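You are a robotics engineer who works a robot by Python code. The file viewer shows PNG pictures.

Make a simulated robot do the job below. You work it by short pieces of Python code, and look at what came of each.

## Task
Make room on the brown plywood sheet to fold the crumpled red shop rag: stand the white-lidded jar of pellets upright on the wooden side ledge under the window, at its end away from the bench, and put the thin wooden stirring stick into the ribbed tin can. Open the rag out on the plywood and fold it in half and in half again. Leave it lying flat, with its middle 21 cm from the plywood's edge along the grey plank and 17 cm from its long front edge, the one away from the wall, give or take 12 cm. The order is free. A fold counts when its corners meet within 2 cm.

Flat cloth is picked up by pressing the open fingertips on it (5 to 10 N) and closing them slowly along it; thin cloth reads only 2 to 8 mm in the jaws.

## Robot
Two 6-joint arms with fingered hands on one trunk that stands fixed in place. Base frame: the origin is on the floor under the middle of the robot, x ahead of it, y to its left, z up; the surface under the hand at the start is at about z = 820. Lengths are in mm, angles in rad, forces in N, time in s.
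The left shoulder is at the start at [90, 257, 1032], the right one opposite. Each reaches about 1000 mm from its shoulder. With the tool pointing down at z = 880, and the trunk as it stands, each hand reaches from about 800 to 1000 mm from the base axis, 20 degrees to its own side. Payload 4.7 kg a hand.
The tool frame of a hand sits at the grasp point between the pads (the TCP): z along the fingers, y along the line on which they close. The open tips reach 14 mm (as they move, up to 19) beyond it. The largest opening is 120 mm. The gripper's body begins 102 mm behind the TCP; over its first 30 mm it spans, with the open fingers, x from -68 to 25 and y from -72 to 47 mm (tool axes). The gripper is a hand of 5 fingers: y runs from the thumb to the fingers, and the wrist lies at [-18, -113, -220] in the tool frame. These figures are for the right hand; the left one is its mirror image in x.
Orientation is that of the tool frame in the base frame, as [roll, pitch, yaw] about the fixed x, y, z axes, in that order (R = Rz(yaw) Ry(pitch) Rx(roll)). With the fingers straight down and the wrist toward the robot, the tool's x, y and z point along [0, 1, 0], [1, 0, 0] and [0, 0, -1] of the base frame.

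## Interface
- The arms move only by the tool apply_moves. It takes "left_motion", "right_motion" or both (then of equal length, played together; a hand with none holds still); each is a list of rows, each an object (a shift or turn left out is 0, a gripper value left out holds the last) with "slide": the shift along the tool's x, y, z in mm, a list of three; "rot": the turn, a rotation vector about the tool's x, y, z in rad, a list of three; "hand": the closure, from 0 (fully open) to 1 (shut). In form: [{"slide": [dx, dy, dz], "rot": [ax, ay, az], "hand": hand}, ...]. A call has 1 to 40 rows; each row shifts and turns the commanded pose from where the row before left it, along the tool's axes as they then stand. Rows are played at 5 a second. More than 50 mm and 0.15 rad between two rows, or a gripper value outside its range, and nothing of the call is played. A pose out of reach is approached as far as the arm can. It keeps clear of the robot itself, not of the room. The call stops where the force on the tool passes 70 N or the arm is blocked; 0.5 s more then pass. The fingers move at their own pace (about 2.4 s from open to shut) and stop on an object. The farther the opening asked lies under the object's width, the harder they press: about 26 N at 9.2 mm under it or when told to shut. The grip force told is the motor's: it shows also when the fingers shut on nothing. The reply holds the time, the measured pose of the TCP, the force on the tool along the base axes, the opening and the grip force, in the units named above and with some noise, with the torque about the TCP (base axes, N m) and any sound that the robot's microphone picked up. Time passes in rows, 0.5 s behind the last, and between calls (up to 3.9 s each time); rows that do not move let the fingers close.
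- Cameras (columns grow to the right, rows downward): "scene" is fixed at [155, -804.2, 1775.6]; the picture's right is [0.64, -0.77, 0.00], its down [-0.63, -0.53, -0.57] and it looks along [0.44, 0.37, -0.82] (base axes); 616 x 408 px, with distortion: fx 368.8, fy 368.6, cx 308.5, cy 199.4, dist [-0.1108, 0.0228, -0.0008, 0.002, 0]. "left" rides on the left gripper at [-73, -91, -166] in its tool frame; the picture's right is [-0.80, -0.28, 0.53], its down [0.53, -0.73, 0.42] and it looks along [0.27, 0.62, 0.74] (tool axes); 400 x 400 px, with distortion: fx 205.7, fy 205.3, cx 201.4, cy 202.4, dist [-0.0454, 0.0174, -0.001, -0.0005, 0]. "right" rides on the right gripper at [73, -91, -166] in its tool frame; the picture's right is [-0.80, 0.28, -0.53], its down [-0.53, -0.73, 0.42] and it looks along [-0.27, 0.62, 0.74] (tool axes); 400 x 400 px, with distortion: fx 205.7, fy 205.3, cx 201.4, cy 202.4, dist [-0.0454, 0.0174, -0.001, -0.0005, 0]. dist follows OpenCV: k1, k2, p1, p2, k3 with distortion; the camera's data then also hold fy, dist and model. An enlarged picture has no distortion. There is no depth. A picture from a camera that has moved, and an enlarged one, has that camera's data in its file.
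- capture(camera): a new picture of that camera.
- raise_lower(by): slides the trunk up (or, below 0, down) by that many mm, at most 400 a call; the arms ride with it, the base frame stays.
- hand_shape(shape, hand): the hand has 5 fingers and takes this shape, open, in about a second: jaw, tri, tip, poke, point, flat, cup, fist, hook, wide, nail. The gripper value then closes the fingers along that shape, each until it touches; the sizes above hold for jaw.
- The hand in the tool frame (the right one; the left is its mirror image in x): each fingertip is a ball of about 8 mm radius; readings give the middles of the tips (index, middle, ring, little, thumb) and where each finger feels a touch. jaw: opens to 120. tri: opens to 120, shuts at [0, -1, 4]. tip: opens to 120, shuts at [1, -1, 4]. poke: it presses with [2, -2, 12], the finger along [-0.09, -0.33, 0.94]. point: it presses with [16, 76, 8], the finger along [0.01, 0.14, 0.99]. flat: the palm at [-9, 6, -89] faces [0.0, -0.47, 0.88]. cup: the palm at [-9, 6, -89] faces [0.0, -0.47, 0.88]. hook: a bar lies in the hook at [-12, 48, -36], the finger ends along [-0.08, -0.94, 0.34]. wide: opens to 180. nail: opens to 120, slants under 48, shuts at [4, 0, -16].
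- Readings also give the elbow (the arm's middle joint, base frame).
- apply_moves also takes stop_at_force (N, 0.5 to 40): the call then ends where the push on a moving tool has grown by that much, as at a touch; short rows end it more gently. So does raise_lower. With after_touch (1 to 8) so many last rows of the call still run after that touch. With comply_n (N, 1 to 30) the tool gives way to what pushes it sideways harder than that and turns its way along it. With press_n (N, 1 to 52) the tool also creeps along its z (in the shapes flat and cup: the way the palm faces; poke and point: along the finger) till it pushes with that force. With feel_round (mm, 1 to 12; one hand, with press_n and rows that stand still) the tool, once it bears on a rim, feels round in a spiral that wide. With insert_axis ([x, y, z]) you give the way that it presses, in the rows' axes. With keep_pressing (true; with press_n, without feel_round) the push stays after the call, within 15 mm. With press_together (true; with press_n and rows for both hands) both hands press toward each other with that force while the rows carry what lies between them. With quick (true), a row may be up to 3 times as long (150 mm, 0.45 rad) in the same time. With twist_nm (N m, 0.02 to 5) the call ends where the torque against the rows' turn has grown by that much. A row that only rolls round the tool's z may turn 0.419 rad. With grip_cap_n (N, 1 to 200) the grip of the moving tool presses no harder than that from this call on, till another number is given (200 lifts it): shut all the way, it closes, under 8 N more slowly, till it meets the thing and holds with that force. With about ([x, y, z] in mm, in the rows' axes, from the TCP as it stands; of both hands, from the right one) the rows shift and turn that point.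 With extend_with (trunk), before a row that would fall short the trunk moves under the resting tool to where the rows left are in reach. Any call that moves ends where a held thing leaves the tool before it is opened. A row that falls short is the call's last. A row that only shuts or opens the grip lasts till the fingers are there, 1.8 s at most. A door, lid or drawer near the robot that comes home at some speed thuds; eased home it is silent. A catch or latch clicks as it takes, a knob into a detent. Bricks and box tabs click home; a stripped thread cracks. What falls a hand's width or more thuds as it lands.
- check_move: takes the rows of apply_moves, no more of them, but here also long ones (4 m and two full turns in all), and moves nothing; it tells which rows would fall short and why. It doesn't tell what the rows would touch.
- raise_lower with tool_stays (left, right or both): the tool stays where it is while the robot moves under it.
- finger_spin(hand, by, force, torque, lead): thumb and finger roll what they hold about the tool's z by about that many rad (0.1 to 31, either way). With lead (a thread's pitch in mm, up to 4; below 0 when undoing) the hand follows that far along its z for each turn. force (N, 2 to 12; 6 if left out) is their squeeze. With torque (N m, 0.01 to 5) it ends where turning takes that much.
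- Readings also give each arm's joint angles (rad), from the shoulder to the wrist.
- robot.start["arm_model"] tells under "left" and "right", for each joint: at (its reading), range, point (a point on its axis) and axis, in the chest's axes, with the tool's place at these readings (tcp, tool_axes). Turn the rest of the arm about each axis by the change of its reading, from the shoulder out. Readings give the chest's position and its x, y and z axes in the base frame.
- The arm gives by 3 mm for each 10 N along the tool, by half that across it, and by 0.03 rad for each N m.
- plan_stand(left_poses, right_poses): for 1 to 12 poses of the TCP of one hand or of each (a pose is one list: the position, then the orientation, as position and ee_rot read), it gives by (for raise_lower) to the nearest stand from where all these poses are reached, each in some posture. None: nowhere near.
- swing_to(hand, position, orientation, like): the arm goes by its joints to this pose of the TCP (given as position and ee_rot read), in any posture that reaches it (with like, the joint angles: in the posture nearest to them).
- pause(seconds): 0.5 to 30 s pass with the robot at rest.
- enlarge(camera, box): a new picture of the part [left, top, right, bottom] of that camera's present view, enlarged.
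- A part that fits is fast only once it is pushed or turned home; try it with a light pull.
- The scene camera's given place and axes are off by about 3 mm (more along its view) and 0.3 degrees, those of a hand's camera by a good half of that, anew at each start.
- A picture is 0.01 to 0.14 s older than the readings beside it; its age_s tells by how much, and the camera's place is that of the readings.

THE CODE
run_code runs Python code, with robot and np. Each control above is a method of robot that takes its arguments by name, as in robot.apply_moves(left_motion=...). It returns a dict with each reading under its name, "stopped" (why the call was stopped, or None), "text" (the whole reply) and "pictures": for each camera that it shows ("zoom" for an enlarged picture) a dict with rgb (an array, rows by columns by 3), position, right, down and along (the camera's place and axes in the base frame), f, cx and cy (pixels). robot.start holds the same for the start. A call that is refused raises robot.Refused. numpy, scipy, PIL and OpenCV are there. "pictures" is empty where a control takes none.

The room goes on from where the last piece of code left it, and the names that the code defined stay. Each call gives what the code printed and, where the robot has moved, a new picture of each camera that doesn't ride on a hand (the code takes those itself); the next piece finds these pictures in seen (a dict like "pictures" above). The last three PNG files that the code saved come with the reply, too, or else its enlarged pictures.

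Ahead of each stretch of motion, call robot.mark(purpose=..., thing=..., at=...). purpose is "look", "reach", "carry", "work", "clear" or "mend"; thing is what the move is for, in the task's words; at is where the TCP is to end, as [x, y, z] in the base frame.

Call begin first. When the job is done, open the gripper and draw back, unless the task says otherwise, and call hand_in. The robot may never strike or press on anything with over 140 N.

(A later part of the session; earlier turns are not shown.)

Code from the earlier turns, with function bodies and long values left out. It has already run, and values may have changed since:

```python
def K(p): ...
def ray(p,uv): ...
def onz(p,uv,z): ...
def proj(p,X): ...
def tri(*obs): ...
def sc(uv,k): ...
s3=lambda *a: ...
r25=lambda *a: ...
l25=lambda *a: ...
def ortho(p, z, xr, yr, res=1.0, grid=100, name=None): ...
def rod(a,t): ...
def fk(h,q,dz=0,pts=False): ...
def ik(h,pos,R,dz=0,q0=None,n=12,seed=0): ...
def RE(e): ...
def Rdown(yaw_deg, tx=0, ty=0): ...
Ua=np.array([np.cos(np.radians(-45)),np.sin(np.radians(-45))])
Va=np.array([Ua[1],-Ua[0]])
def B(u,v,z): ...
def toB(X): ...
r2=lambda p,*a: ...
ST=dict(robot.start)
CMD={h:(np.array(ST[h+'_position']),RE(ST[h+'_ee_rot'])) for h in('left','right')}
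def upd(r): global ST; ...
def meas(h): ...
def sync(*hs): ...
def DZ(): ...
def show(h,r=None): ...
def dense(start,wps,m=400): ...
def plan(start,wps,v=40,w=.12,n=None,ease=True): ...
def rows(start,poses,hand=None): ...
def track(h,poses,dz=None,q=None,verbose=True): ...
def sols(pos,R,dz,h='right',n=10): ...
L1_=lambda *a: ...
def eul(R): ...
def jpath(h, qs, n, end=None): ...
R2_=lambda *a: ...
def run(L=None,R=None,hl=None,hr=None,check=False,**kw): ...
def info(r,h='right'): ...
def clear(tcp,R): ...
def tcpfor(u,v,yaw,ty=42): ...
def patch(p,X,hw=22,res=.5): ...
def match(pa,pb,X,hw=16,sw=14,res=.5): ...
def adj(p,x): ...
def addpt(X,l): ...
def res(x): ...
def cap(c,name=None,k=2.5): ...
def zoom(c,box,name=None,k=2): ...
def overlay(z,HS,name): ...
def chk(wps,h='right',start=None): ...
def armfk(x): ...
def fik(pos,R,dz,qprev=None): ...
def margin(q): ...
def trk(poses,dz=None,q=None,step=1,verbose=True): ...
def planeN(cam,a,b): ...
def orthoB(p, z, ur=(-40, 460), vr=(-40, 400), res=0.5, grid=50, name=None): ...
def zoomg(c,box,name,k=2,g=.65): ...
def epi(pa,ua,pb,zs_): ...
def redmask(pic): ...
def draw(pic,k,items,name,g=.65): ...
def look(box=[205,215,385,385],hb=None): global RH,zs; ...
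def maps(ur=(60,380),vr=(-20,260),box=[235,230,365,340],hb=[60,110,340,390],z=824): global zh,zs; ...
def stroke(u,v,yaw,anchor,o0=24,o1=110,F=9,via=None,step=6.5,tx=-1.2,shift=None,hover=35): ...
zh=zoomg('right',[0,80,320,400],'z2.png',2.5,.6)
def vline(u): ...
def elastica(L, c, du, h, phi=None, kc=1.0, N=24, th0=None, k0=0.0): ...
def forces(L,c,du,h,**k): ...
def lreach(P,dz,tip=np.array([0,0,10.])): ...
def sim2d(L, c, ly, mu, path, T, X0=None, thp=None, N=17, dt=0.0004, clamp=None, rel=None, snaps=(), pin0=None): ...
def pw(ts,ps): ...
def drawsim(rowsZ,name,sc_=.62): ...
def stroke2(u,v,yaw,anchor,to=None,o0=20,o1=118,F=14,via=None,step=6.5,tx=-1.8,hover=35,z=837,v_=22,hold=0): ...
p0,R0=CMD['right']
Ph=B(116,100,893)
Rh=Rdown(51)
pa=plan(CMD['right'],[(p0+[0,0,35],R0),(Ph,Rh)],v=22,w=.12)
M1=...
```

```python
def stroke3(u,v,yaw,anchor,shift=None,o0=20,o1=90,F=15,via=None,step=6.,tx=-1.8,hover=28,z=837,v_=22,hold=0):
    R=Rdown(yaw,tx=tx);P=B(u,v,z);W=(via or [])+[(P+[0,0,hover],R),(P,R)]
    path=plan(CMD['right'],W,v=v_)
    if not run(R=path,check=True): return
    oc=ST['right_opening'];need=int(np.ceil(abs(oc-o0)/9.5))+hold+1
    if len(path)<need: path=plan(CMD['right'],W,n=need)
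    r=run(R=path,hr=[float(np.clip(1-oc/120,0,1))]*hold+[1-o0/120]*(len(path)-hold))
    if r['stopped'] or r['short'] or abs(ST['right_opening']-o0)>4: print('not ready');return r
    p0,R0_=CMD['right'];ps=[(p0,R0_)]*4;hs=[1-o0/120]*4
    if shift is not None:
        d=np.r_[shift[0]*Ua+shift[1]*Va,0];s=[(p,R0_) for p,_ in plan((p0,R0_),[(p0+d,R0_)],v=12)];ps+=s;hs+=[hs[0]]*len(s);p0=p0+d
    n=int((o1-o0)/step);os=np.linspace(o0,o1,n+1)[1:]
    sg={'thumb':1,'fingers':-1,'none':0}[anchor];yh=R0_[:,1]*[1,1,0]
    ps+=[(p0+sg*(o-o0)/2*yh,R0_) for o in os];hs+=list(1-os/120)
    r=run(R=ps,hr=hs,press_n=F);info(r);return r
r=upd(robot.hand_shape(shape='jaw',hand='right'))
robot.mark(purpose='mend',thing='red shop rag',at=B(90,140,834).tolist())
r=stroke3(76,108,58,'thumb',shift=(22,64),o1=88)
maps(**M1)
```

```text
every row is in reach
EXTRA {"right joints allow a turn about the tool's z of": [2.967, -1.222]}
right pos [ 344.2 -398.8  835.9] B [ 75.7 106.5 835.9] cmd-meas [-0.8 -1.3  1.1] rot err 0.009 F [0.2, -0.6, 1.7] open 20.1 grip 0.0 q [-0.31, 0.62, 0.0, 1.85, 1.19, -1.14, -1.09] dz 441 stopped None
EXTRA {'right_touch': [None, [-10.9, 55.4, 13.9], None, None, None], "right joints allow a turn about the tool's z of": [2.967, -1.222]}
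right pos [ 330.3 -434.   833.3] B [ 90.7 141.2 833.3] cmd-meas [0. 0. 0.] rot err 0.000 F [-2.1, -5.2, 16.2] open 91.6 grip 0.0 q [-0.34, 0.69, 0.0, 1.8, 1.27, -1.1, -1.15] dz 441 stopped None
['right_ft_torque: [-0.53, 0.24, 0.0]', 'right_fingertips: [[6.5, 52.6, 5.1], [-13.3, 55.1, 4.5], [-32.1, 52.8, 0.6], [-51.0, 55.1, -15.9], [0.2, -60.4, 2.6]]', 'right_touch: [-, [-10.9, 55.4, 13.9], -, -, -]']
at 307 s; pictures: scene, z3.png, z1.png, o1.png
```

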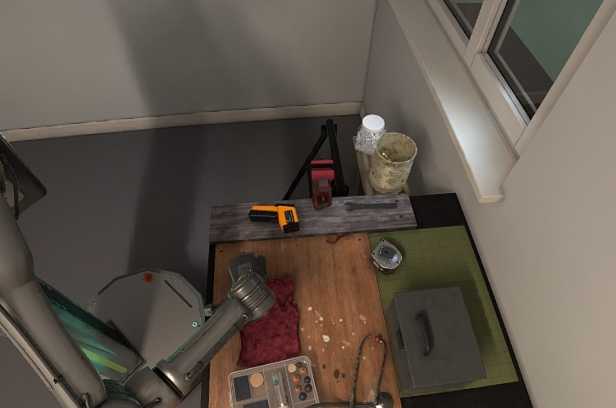

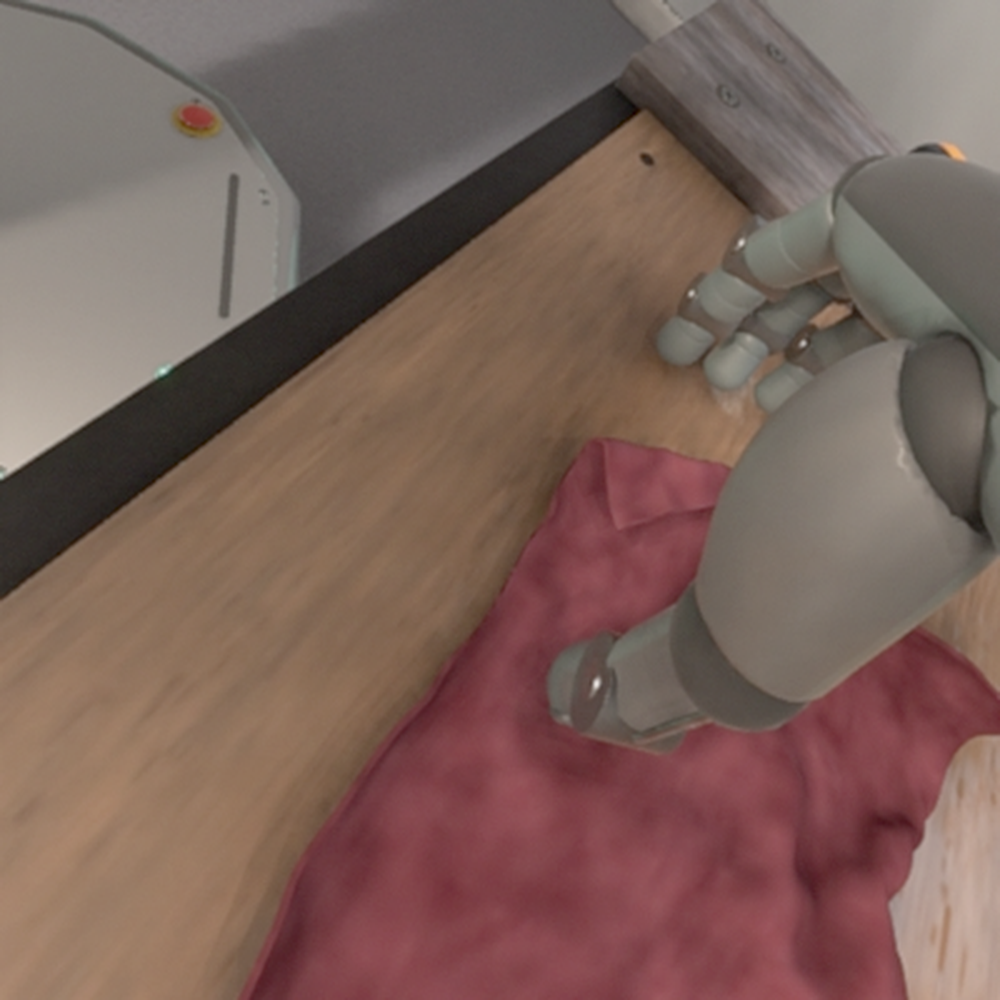

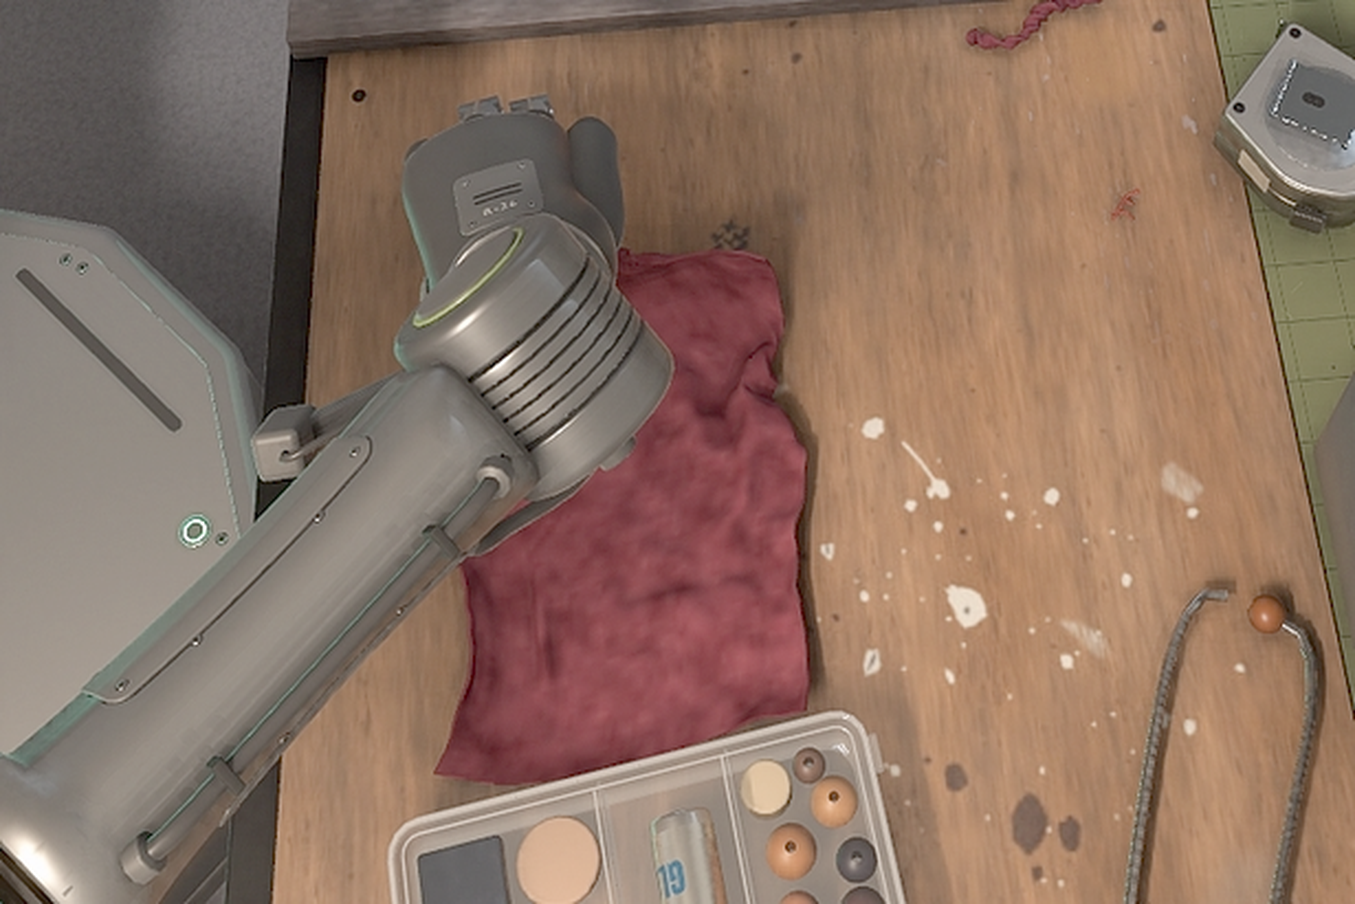

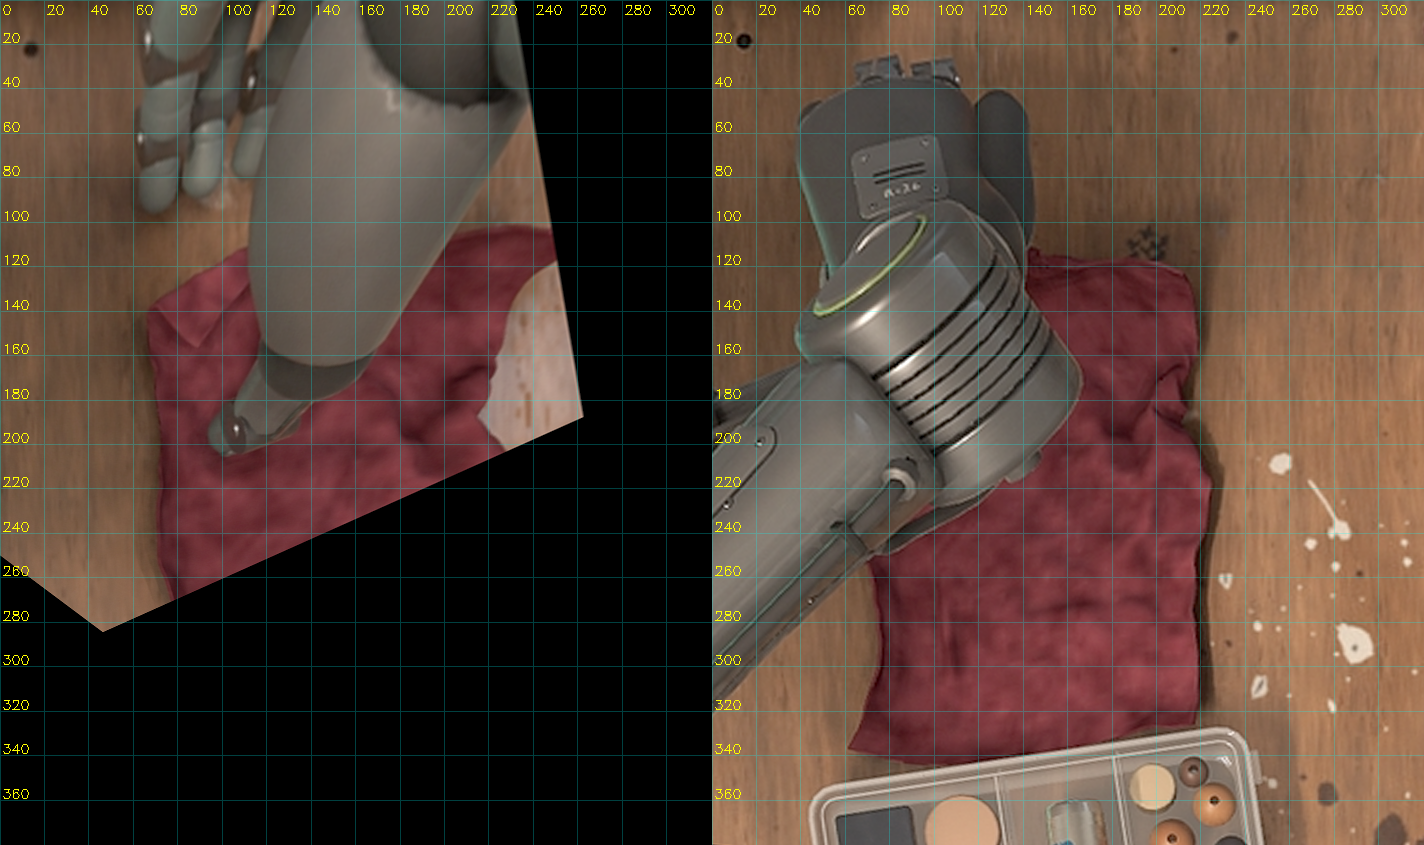

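```python
zf=zoomg('right',[150,210,240,300],'z3.png',2.5,.55)
zf2=zoomg('scene',[262,265,307,310],'z1.png',2,.55)
for uv in((615,529),(603,440),(590,440),(715,510),(728,465)): print(toB(onz(zh,np.array(uv)/2.5,826)).round())
```

```text
[ 88. 158. 826.]
[ 70. 138. 826.]
[ 66. 141. 826.]
[112. 130. 826.]
[109. 113. 826.]
at 307 s; pictures: z3.png, z1.png
```

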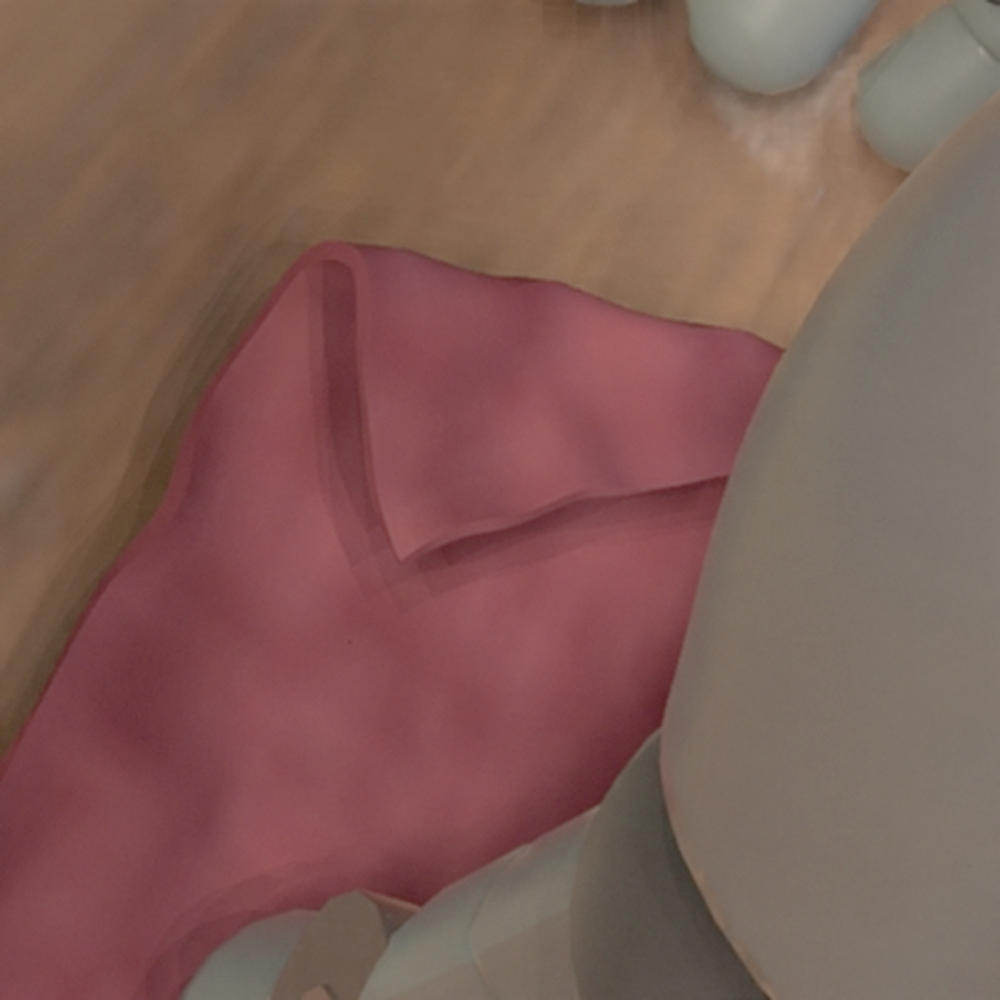

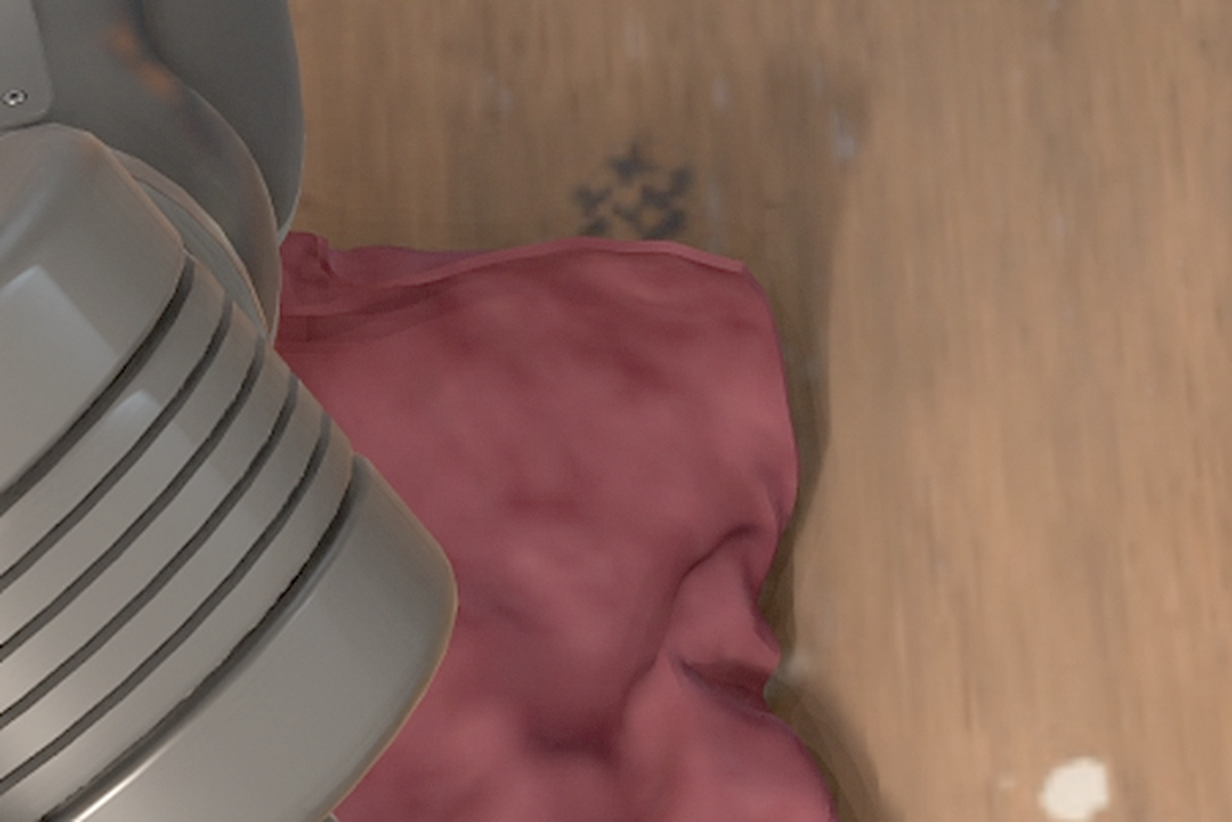

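```python
p0,R0=CMD['right']
robot.mark(purpose='mend',thing='red shop rag',at=B(96,158,834).tolist())
r=stroke3(113,184,76,'thumb',o1=78,F=12,step=4.5,via=[(p0+[0,0,24],R0)],hover=22,hold=1,tx=-2.2)
maps(**M1)
```

```text
every row is in reach
EXTRA {"right joints allow a turn about the tool's z of": [3.316, -1.047]}
right pos [ 317.  -474.5  836.6] B [110.  179.3 836.6] cmd-meas [-1.2 -5.5  0.4] rot err 0.020 F [0.6, -2.3, 14.8] open 20.2 grip 0.2 q [-0.28, 0.78, 0.0, 1.64, 1.5, -1.26, -1.56] dz 441 stopped None
EXTRA {"right joints allow a turn about the tool's z of": [3.316, -1.047]}
right pos [ 324.2 -446.8  835.5] B [ 95.5 154.6 835.5] cmd-meas [0. 0. 0.] rot err 0.000 F [-0.1, 1.2, 12.1] open 82.3 grip 0.1 q [-0.27, 0.73, 0.0, 1.7, 1.4, -1.28, -1.48] dz 440 stopped None
['right_ft_torque: [-0.67, 0.17, 0.02]', 'right_fingertips: [[6.7, 46.2, 5.2], [-13.5, 47.4, 5.4], [-32.9, 48.4, -0.2], [-50.3, 50.1, -13.8], [0.1, -54.6, 2.5]]']
at 314 s; pictures: scene, z3.png, z1.png, o1.png
```

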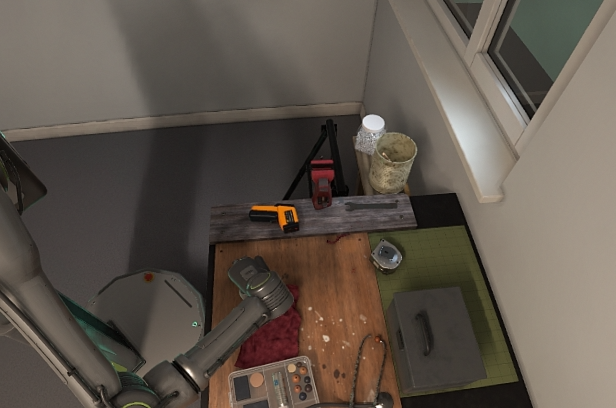

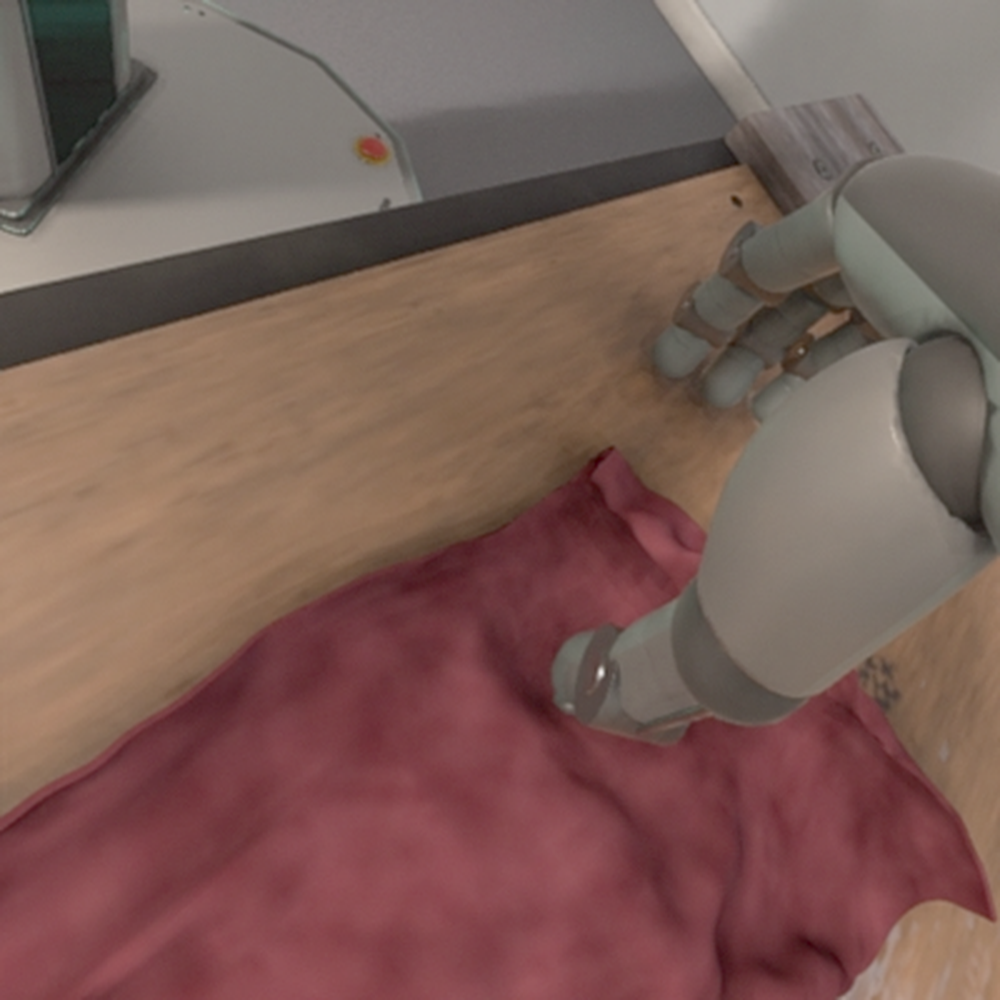

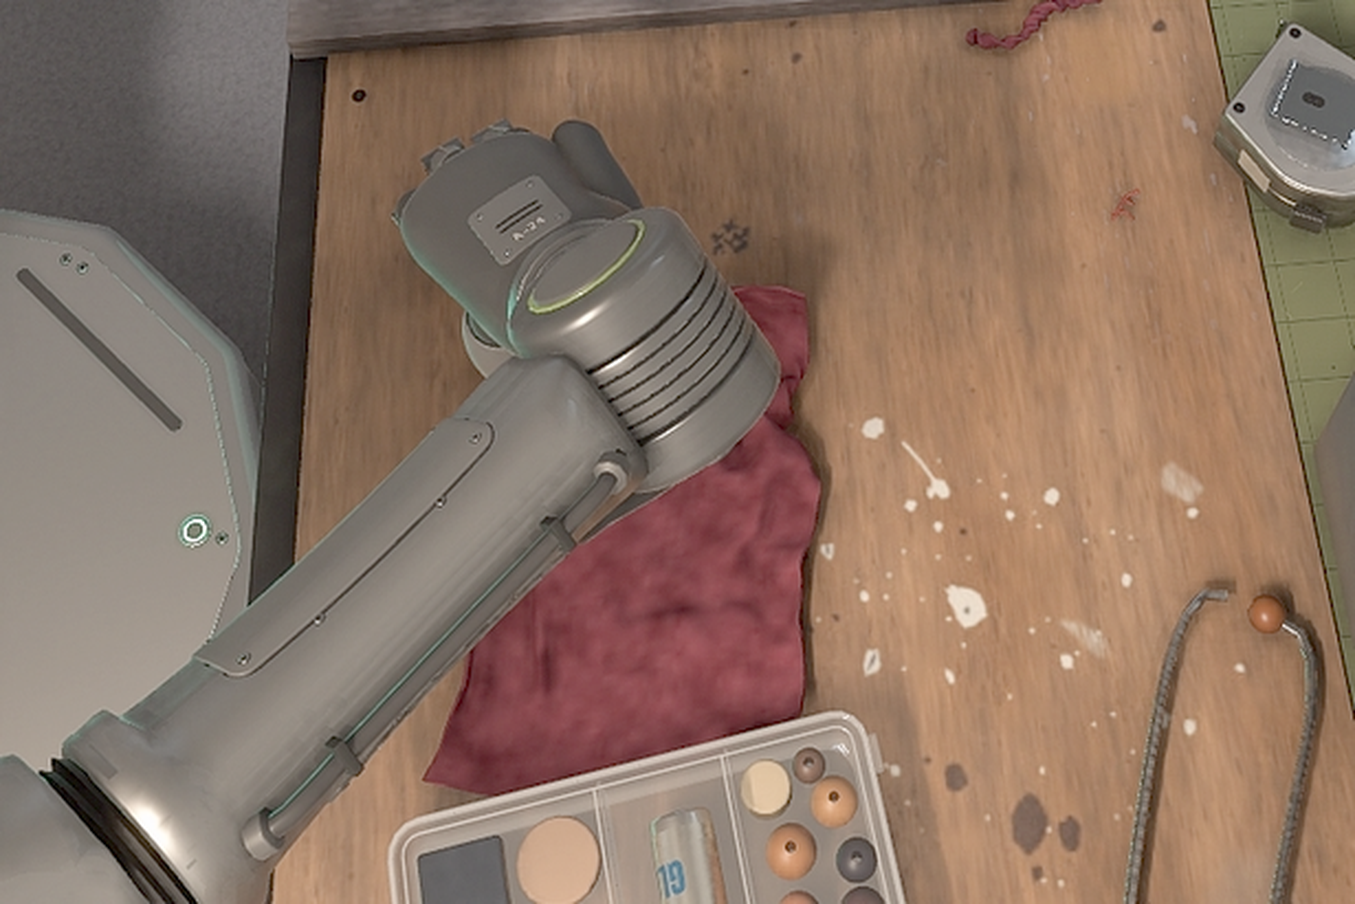

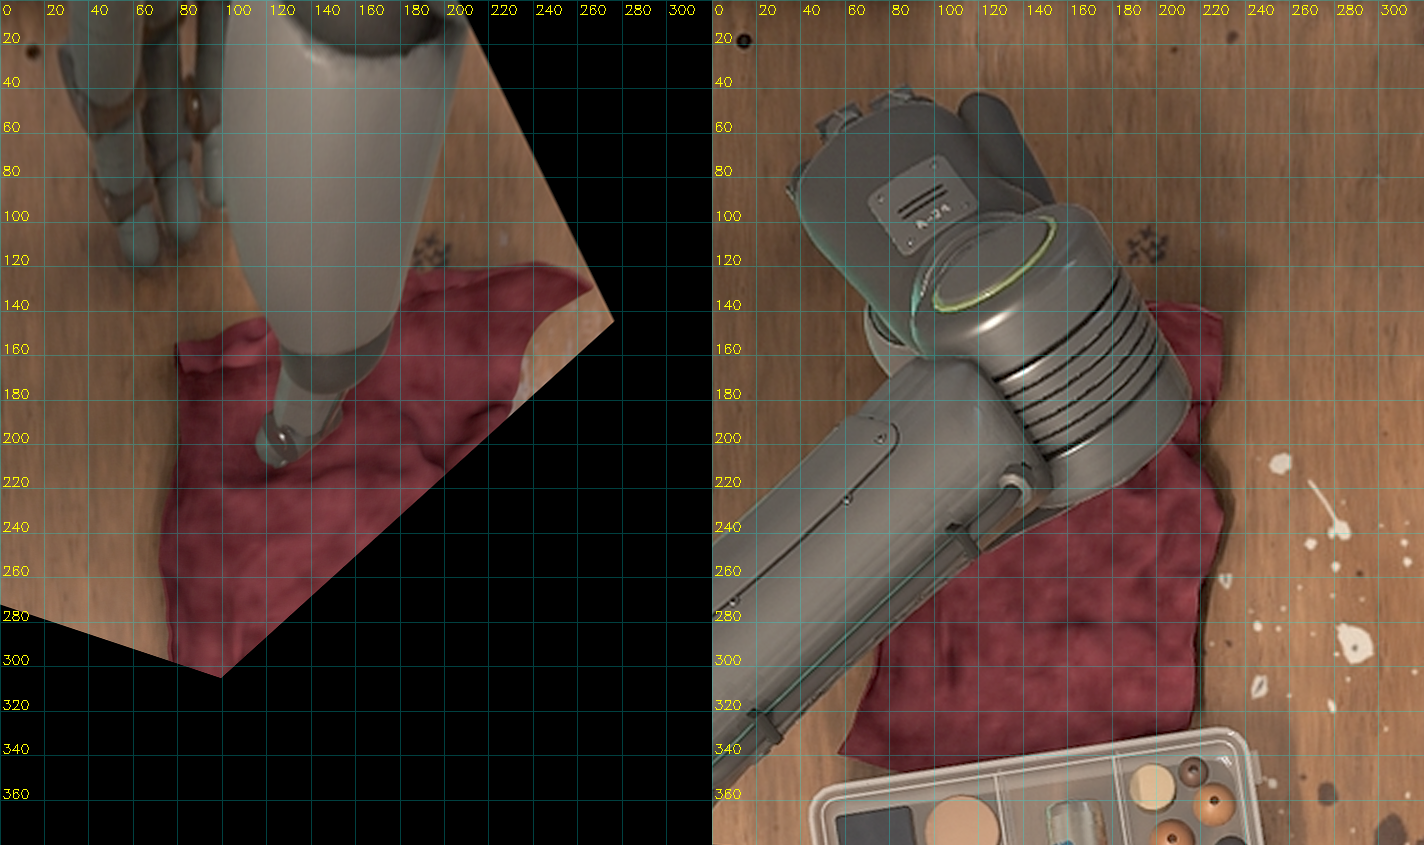

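```python
p0,R0=CMD['right']
Ph=B(128,185,900);Rh=Rdown(56)
pa=plan(CMD['right'],[(p0+[0,0,45],R0),(Ph,Rh)],v=22,w=.12)
if run(R=pa,check=True):
    robot.mark(purpose='reach',thing='red shop rag',at=Ph.tolist())
    n=len(pa);r=run(R=pa,hr=[1-82/120]*3+list(np.linspace(1-82/120,1-50/120,n-3)));sync('right')
    maps(**M1);zf=zoomg('right',[120,195,230,305],'z3.png',2.5,.55)
```

```text
every row is in reach
EXTRA {"right joints allow a turn about the tool's z of": [2.618, -1.396]}
right pos [ 324.7 -494.5  897.1] B [129.5 187.9 897.1] cmd-meas [1.  3.2 2.9] rot err 0.018 F [-0.8, 1.0, 0.8] open 49.5 grip 0.0 q [-0.4, 0.94, 0.0, 1.85, 1.5, -0.98, -1.1] dz 441 stopped None
at 316 s; pictures: scene, z1.png, o1.png, z3.png
```

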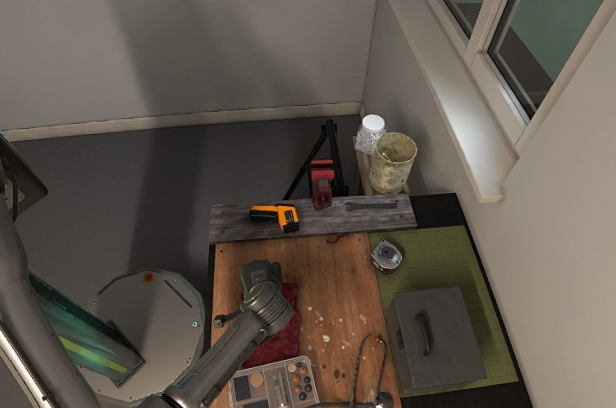

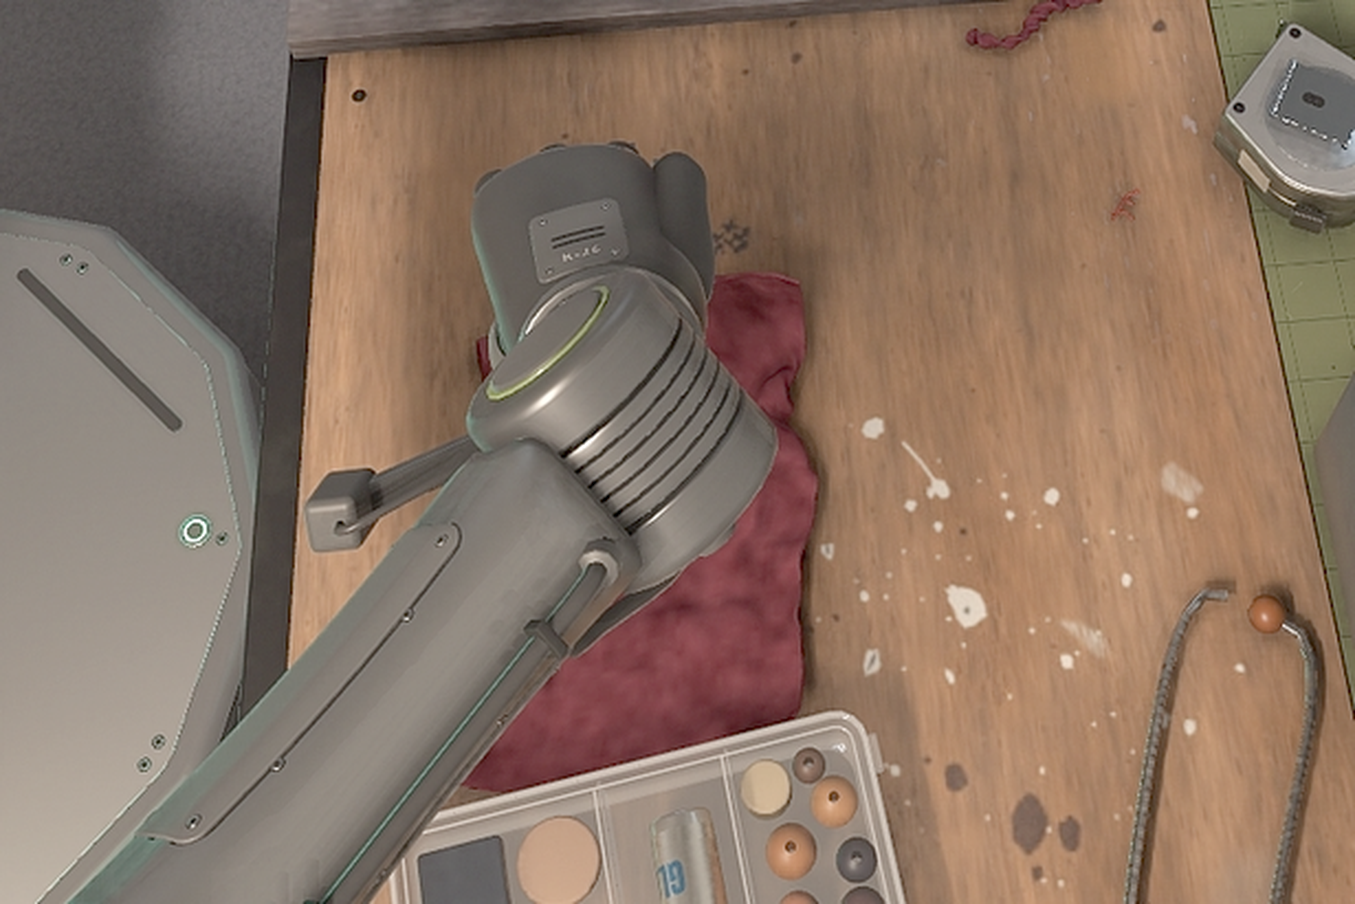

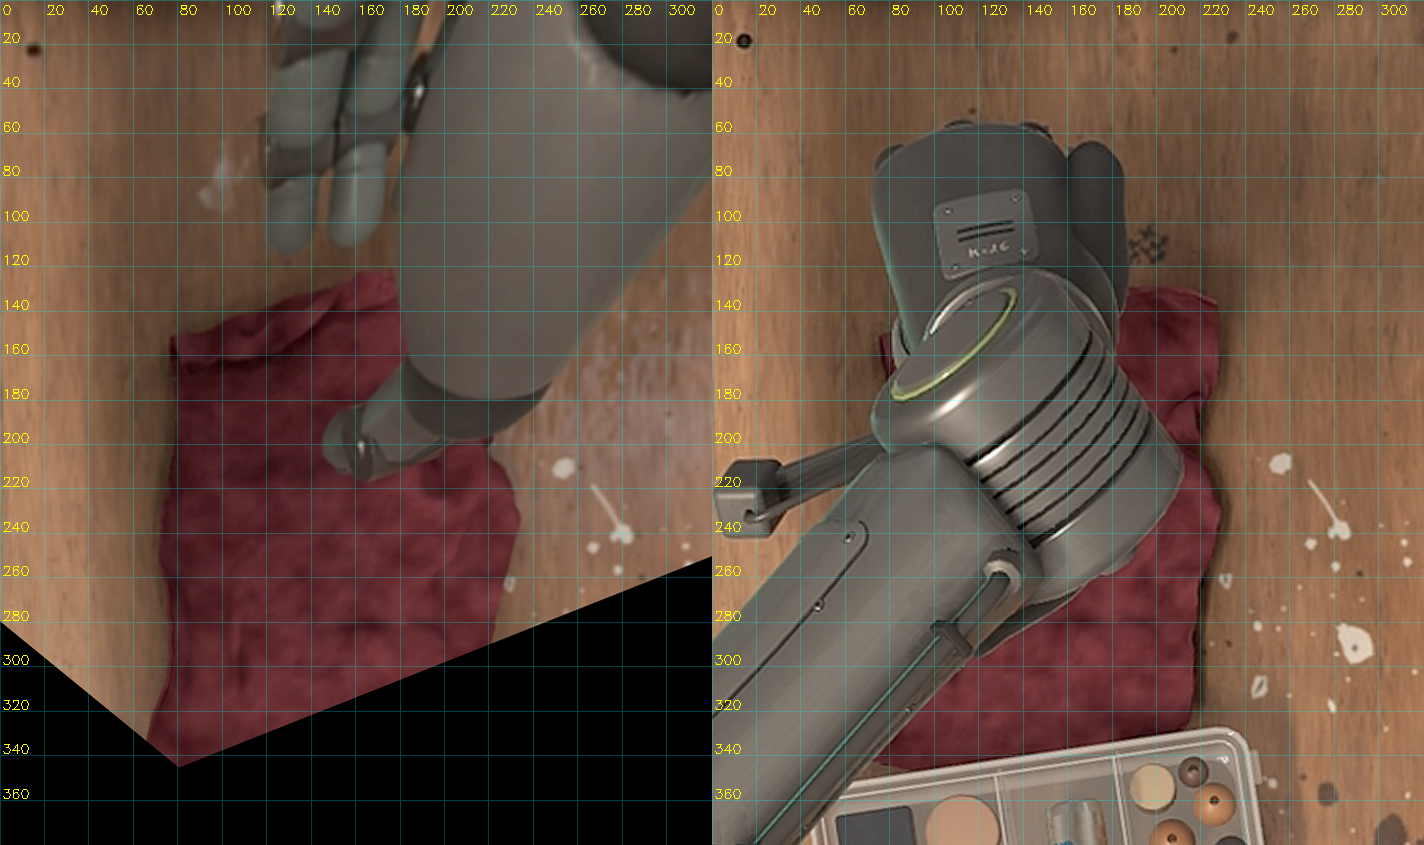

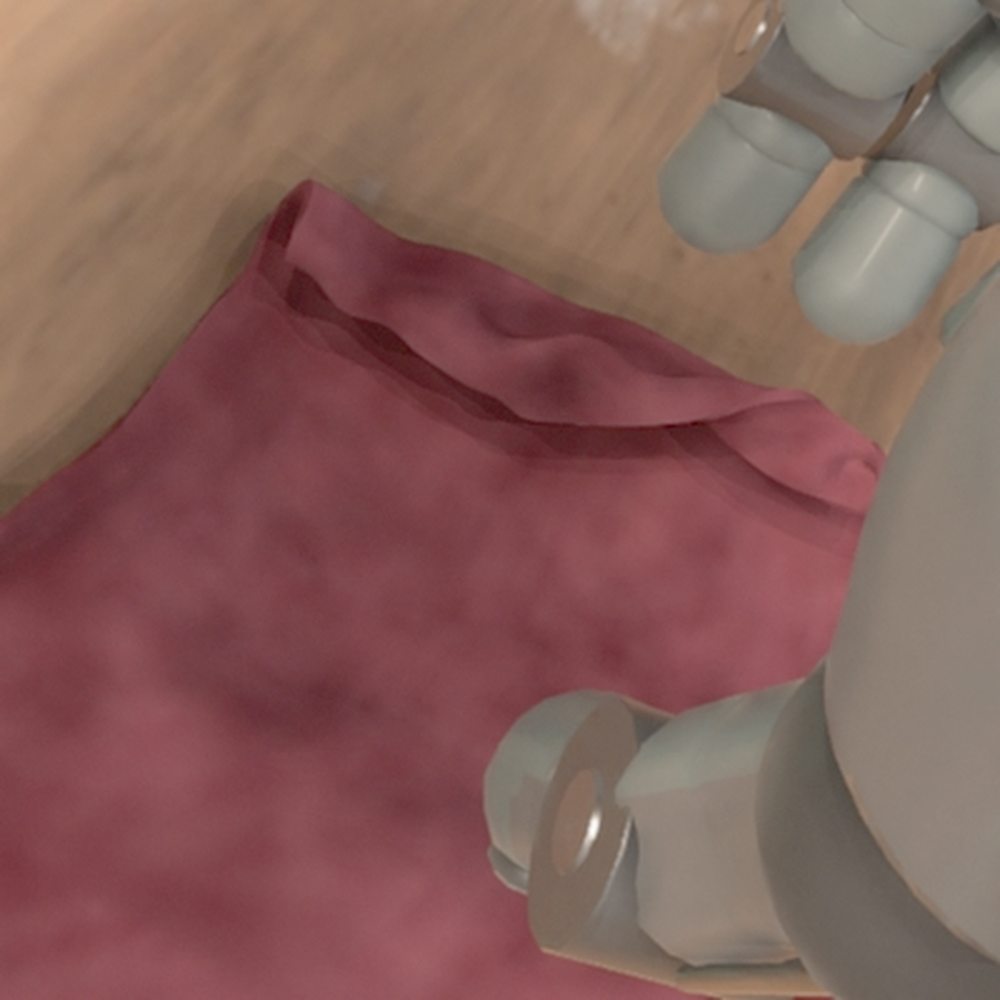

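```python
robot.mark(purpose='mend',thing='red shop rag',at=B(100,182,835).tolist())
r=stroke3(105,197,63,'thumb',o1=50,F=9,step=4.,hover=45,tx=-2.2,z=838)
maps(**M1);zf=zoomg('right',[150,195,240,285],'z3.png',2.5,.55)
```

```text
every row is in reach
EXTRA {"right joints allow a turn about the tool's z of": [3.142, -1.396]}
right pos [ 299.6 -482.1  837.4] B [103.  196.9 837.4] cmd-meas [ 1.3 -1.4  0.6] rot err 0.002 F [-0.4, -0.3, 0.6] open 21.5 grip 0.1 q [-0.39, 0.81, 0.0, 1.72, 1.5, -1.07, -1.39] dz 441 stopped None
EXTRA {"right joints allow a turn about the tool's z of": [3.142, -1.222]}
right pos [ 307.5 -469.5  836.7] B [ 99.7 182.4 836.7] cmd-meas [0. 0. 0.] rot err 0.000 F [1.1, 2.6, 9.1] open 52.5 grip 4.6 q [-0.37, 0.78, 0.0, 1.74, 1.44, -1.09, -1.34] dz 442 stopped None
['right_ft_torque: [-0.29, 0.16, -0.02]', 'right_fingertips: [[7.8, 32.7, 5.2], [-13.9, 32.9, 4.8], [-33.1, 34.0, 0.3], [-51.5, 35.4, -14.0], [-0.3, -37.2, 3.3]]']
at 321 s; pictures: scene, z1.png, o1.png, z3.png
```

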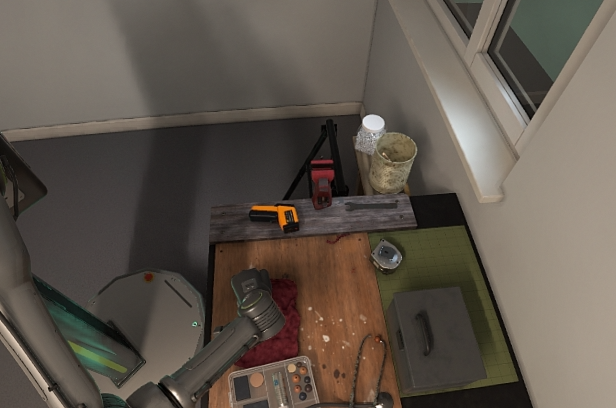

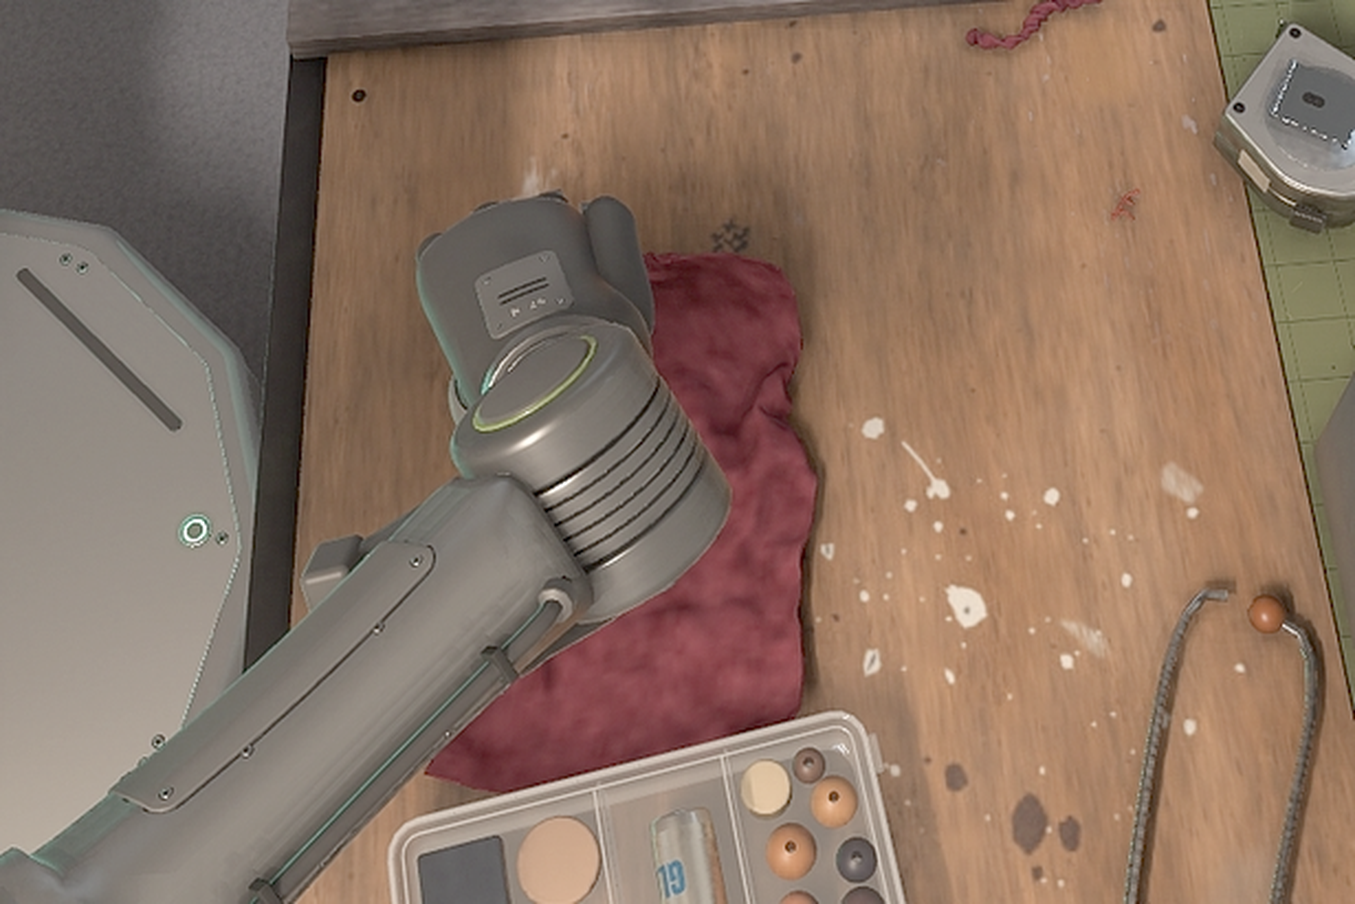

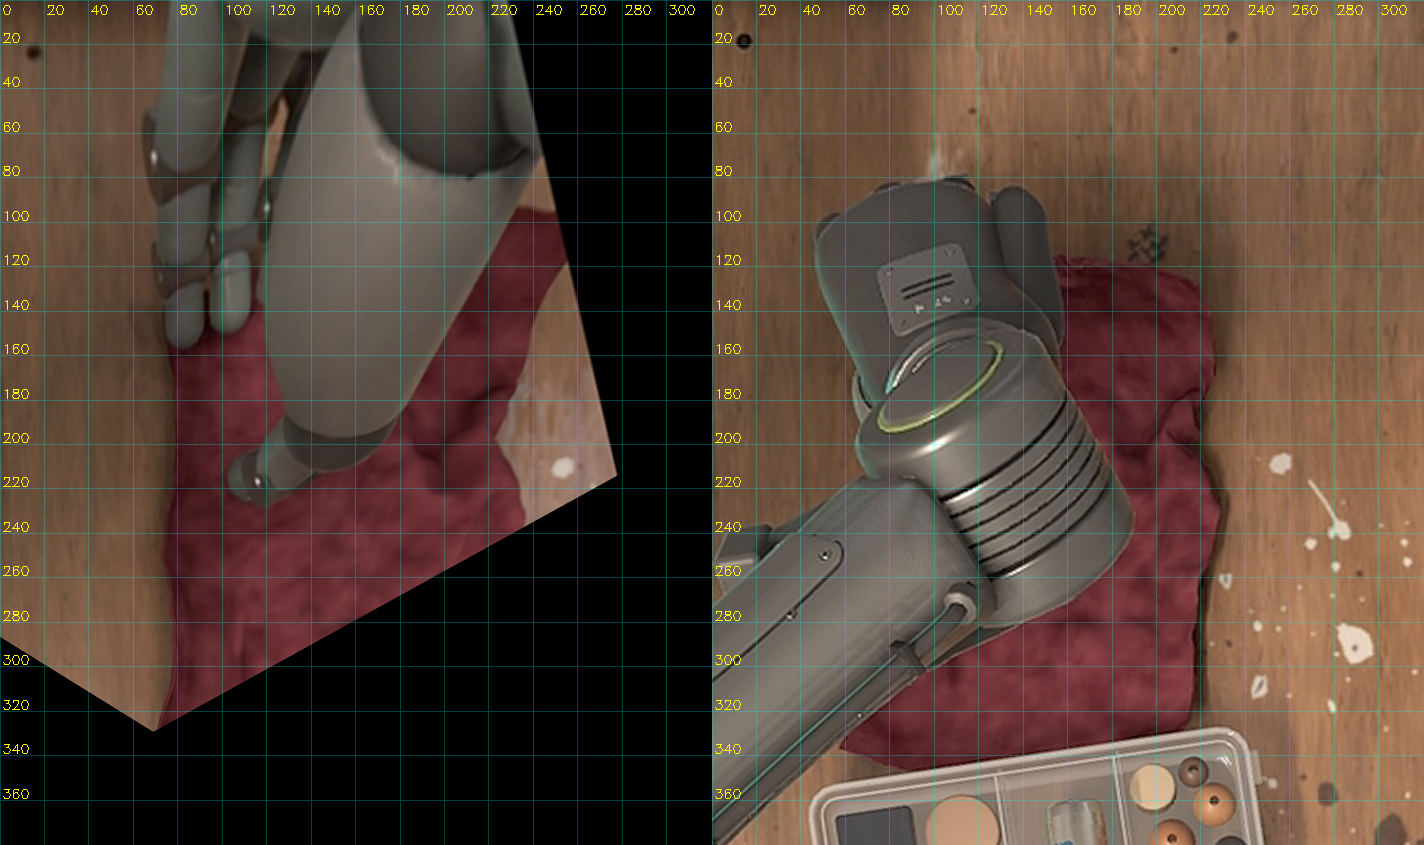

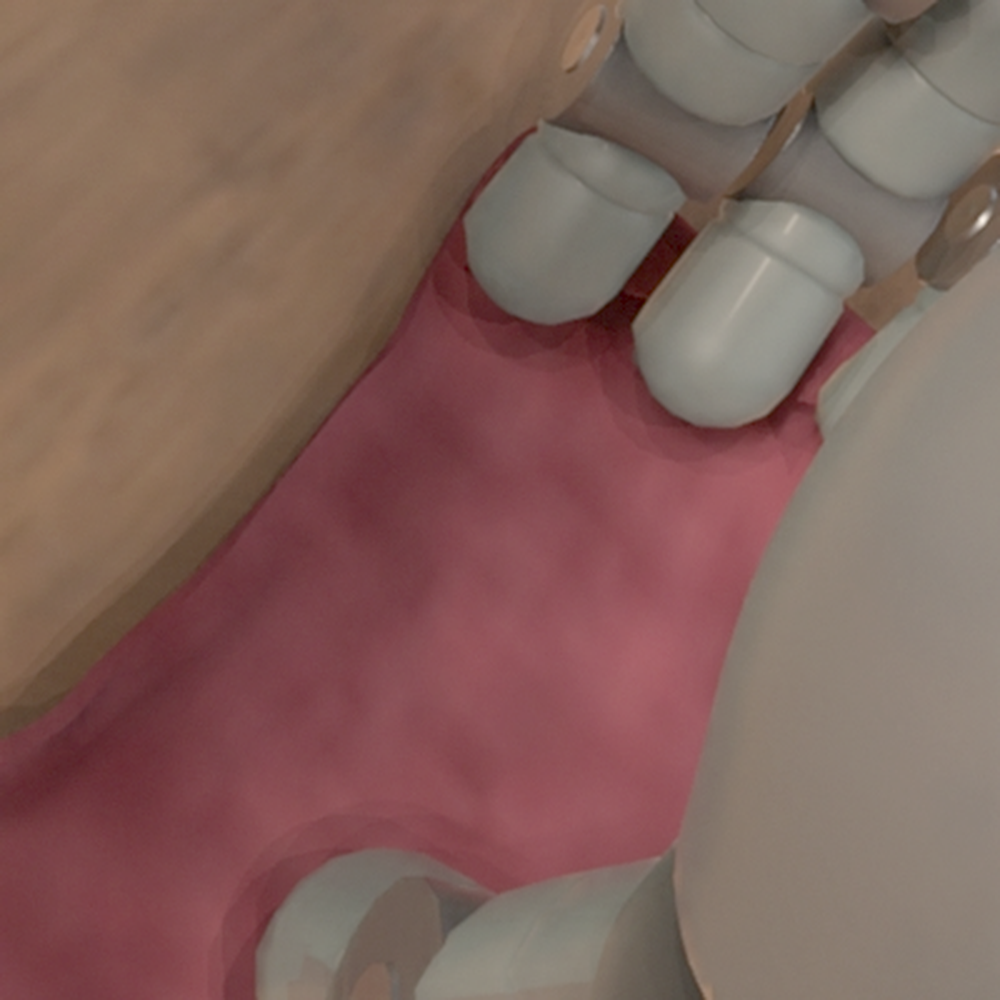

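```python
def sweep(o1,F=9,step=3.,sg=1,tail=2):
    p0,R0=CMD['right'];o0=120*(1-HC[0]);yh=R0[:,1]*[1,1,0];n=max(1,int(abs(o1-o0)/step));os=np.r_[np.linspace(o0,o1,n+1)[1:],[o1]*tail]
    r=run(R=[(p0+sg*(o-o0)/2*yh,R0) for o in os],hr=list(1-os/120),press_n=F);HC[0]=1-o1/120;info(r);return r
HC=[1-50/120]
r=sweep(68)
maps(**M1);zf=zoomg('right',[160,175,250,265],'z3.png',2.5,.55)
```

```text
EXTRA {'left_mean force': [0.52, -0.4, -0.11], 'right_mean force': [0.63, 0.27, 7.61], "right joints allow a turn about the tool's z of": [3.142, -1.222]}
right pos [ 312.7 -461.9  835.5] B [ 98.  173.4 835.5] cmd-meas [0. 0. 0.] rot err 0.000 F [0.6, 1.0, 8.4] open 68.0 grip 0.1 q [-0.36, 0.76, 0.0, 1.75, 1.41, -1.1, -1.32] dz 442 stopped None
['right_ft_torque: [-0.33, 0.13, -0.06]', 'right_fingertips: [[6.5, 42.2, 5.4], [-12.8, 43.0, 5.3], [-33.7, 42.8, -0.1], [-50.6, 45.6, -14.2], [0.0, -44.9, 2.4]]']
at 322 s; pictures: scene, z1.png, o1.png, z3.png
```

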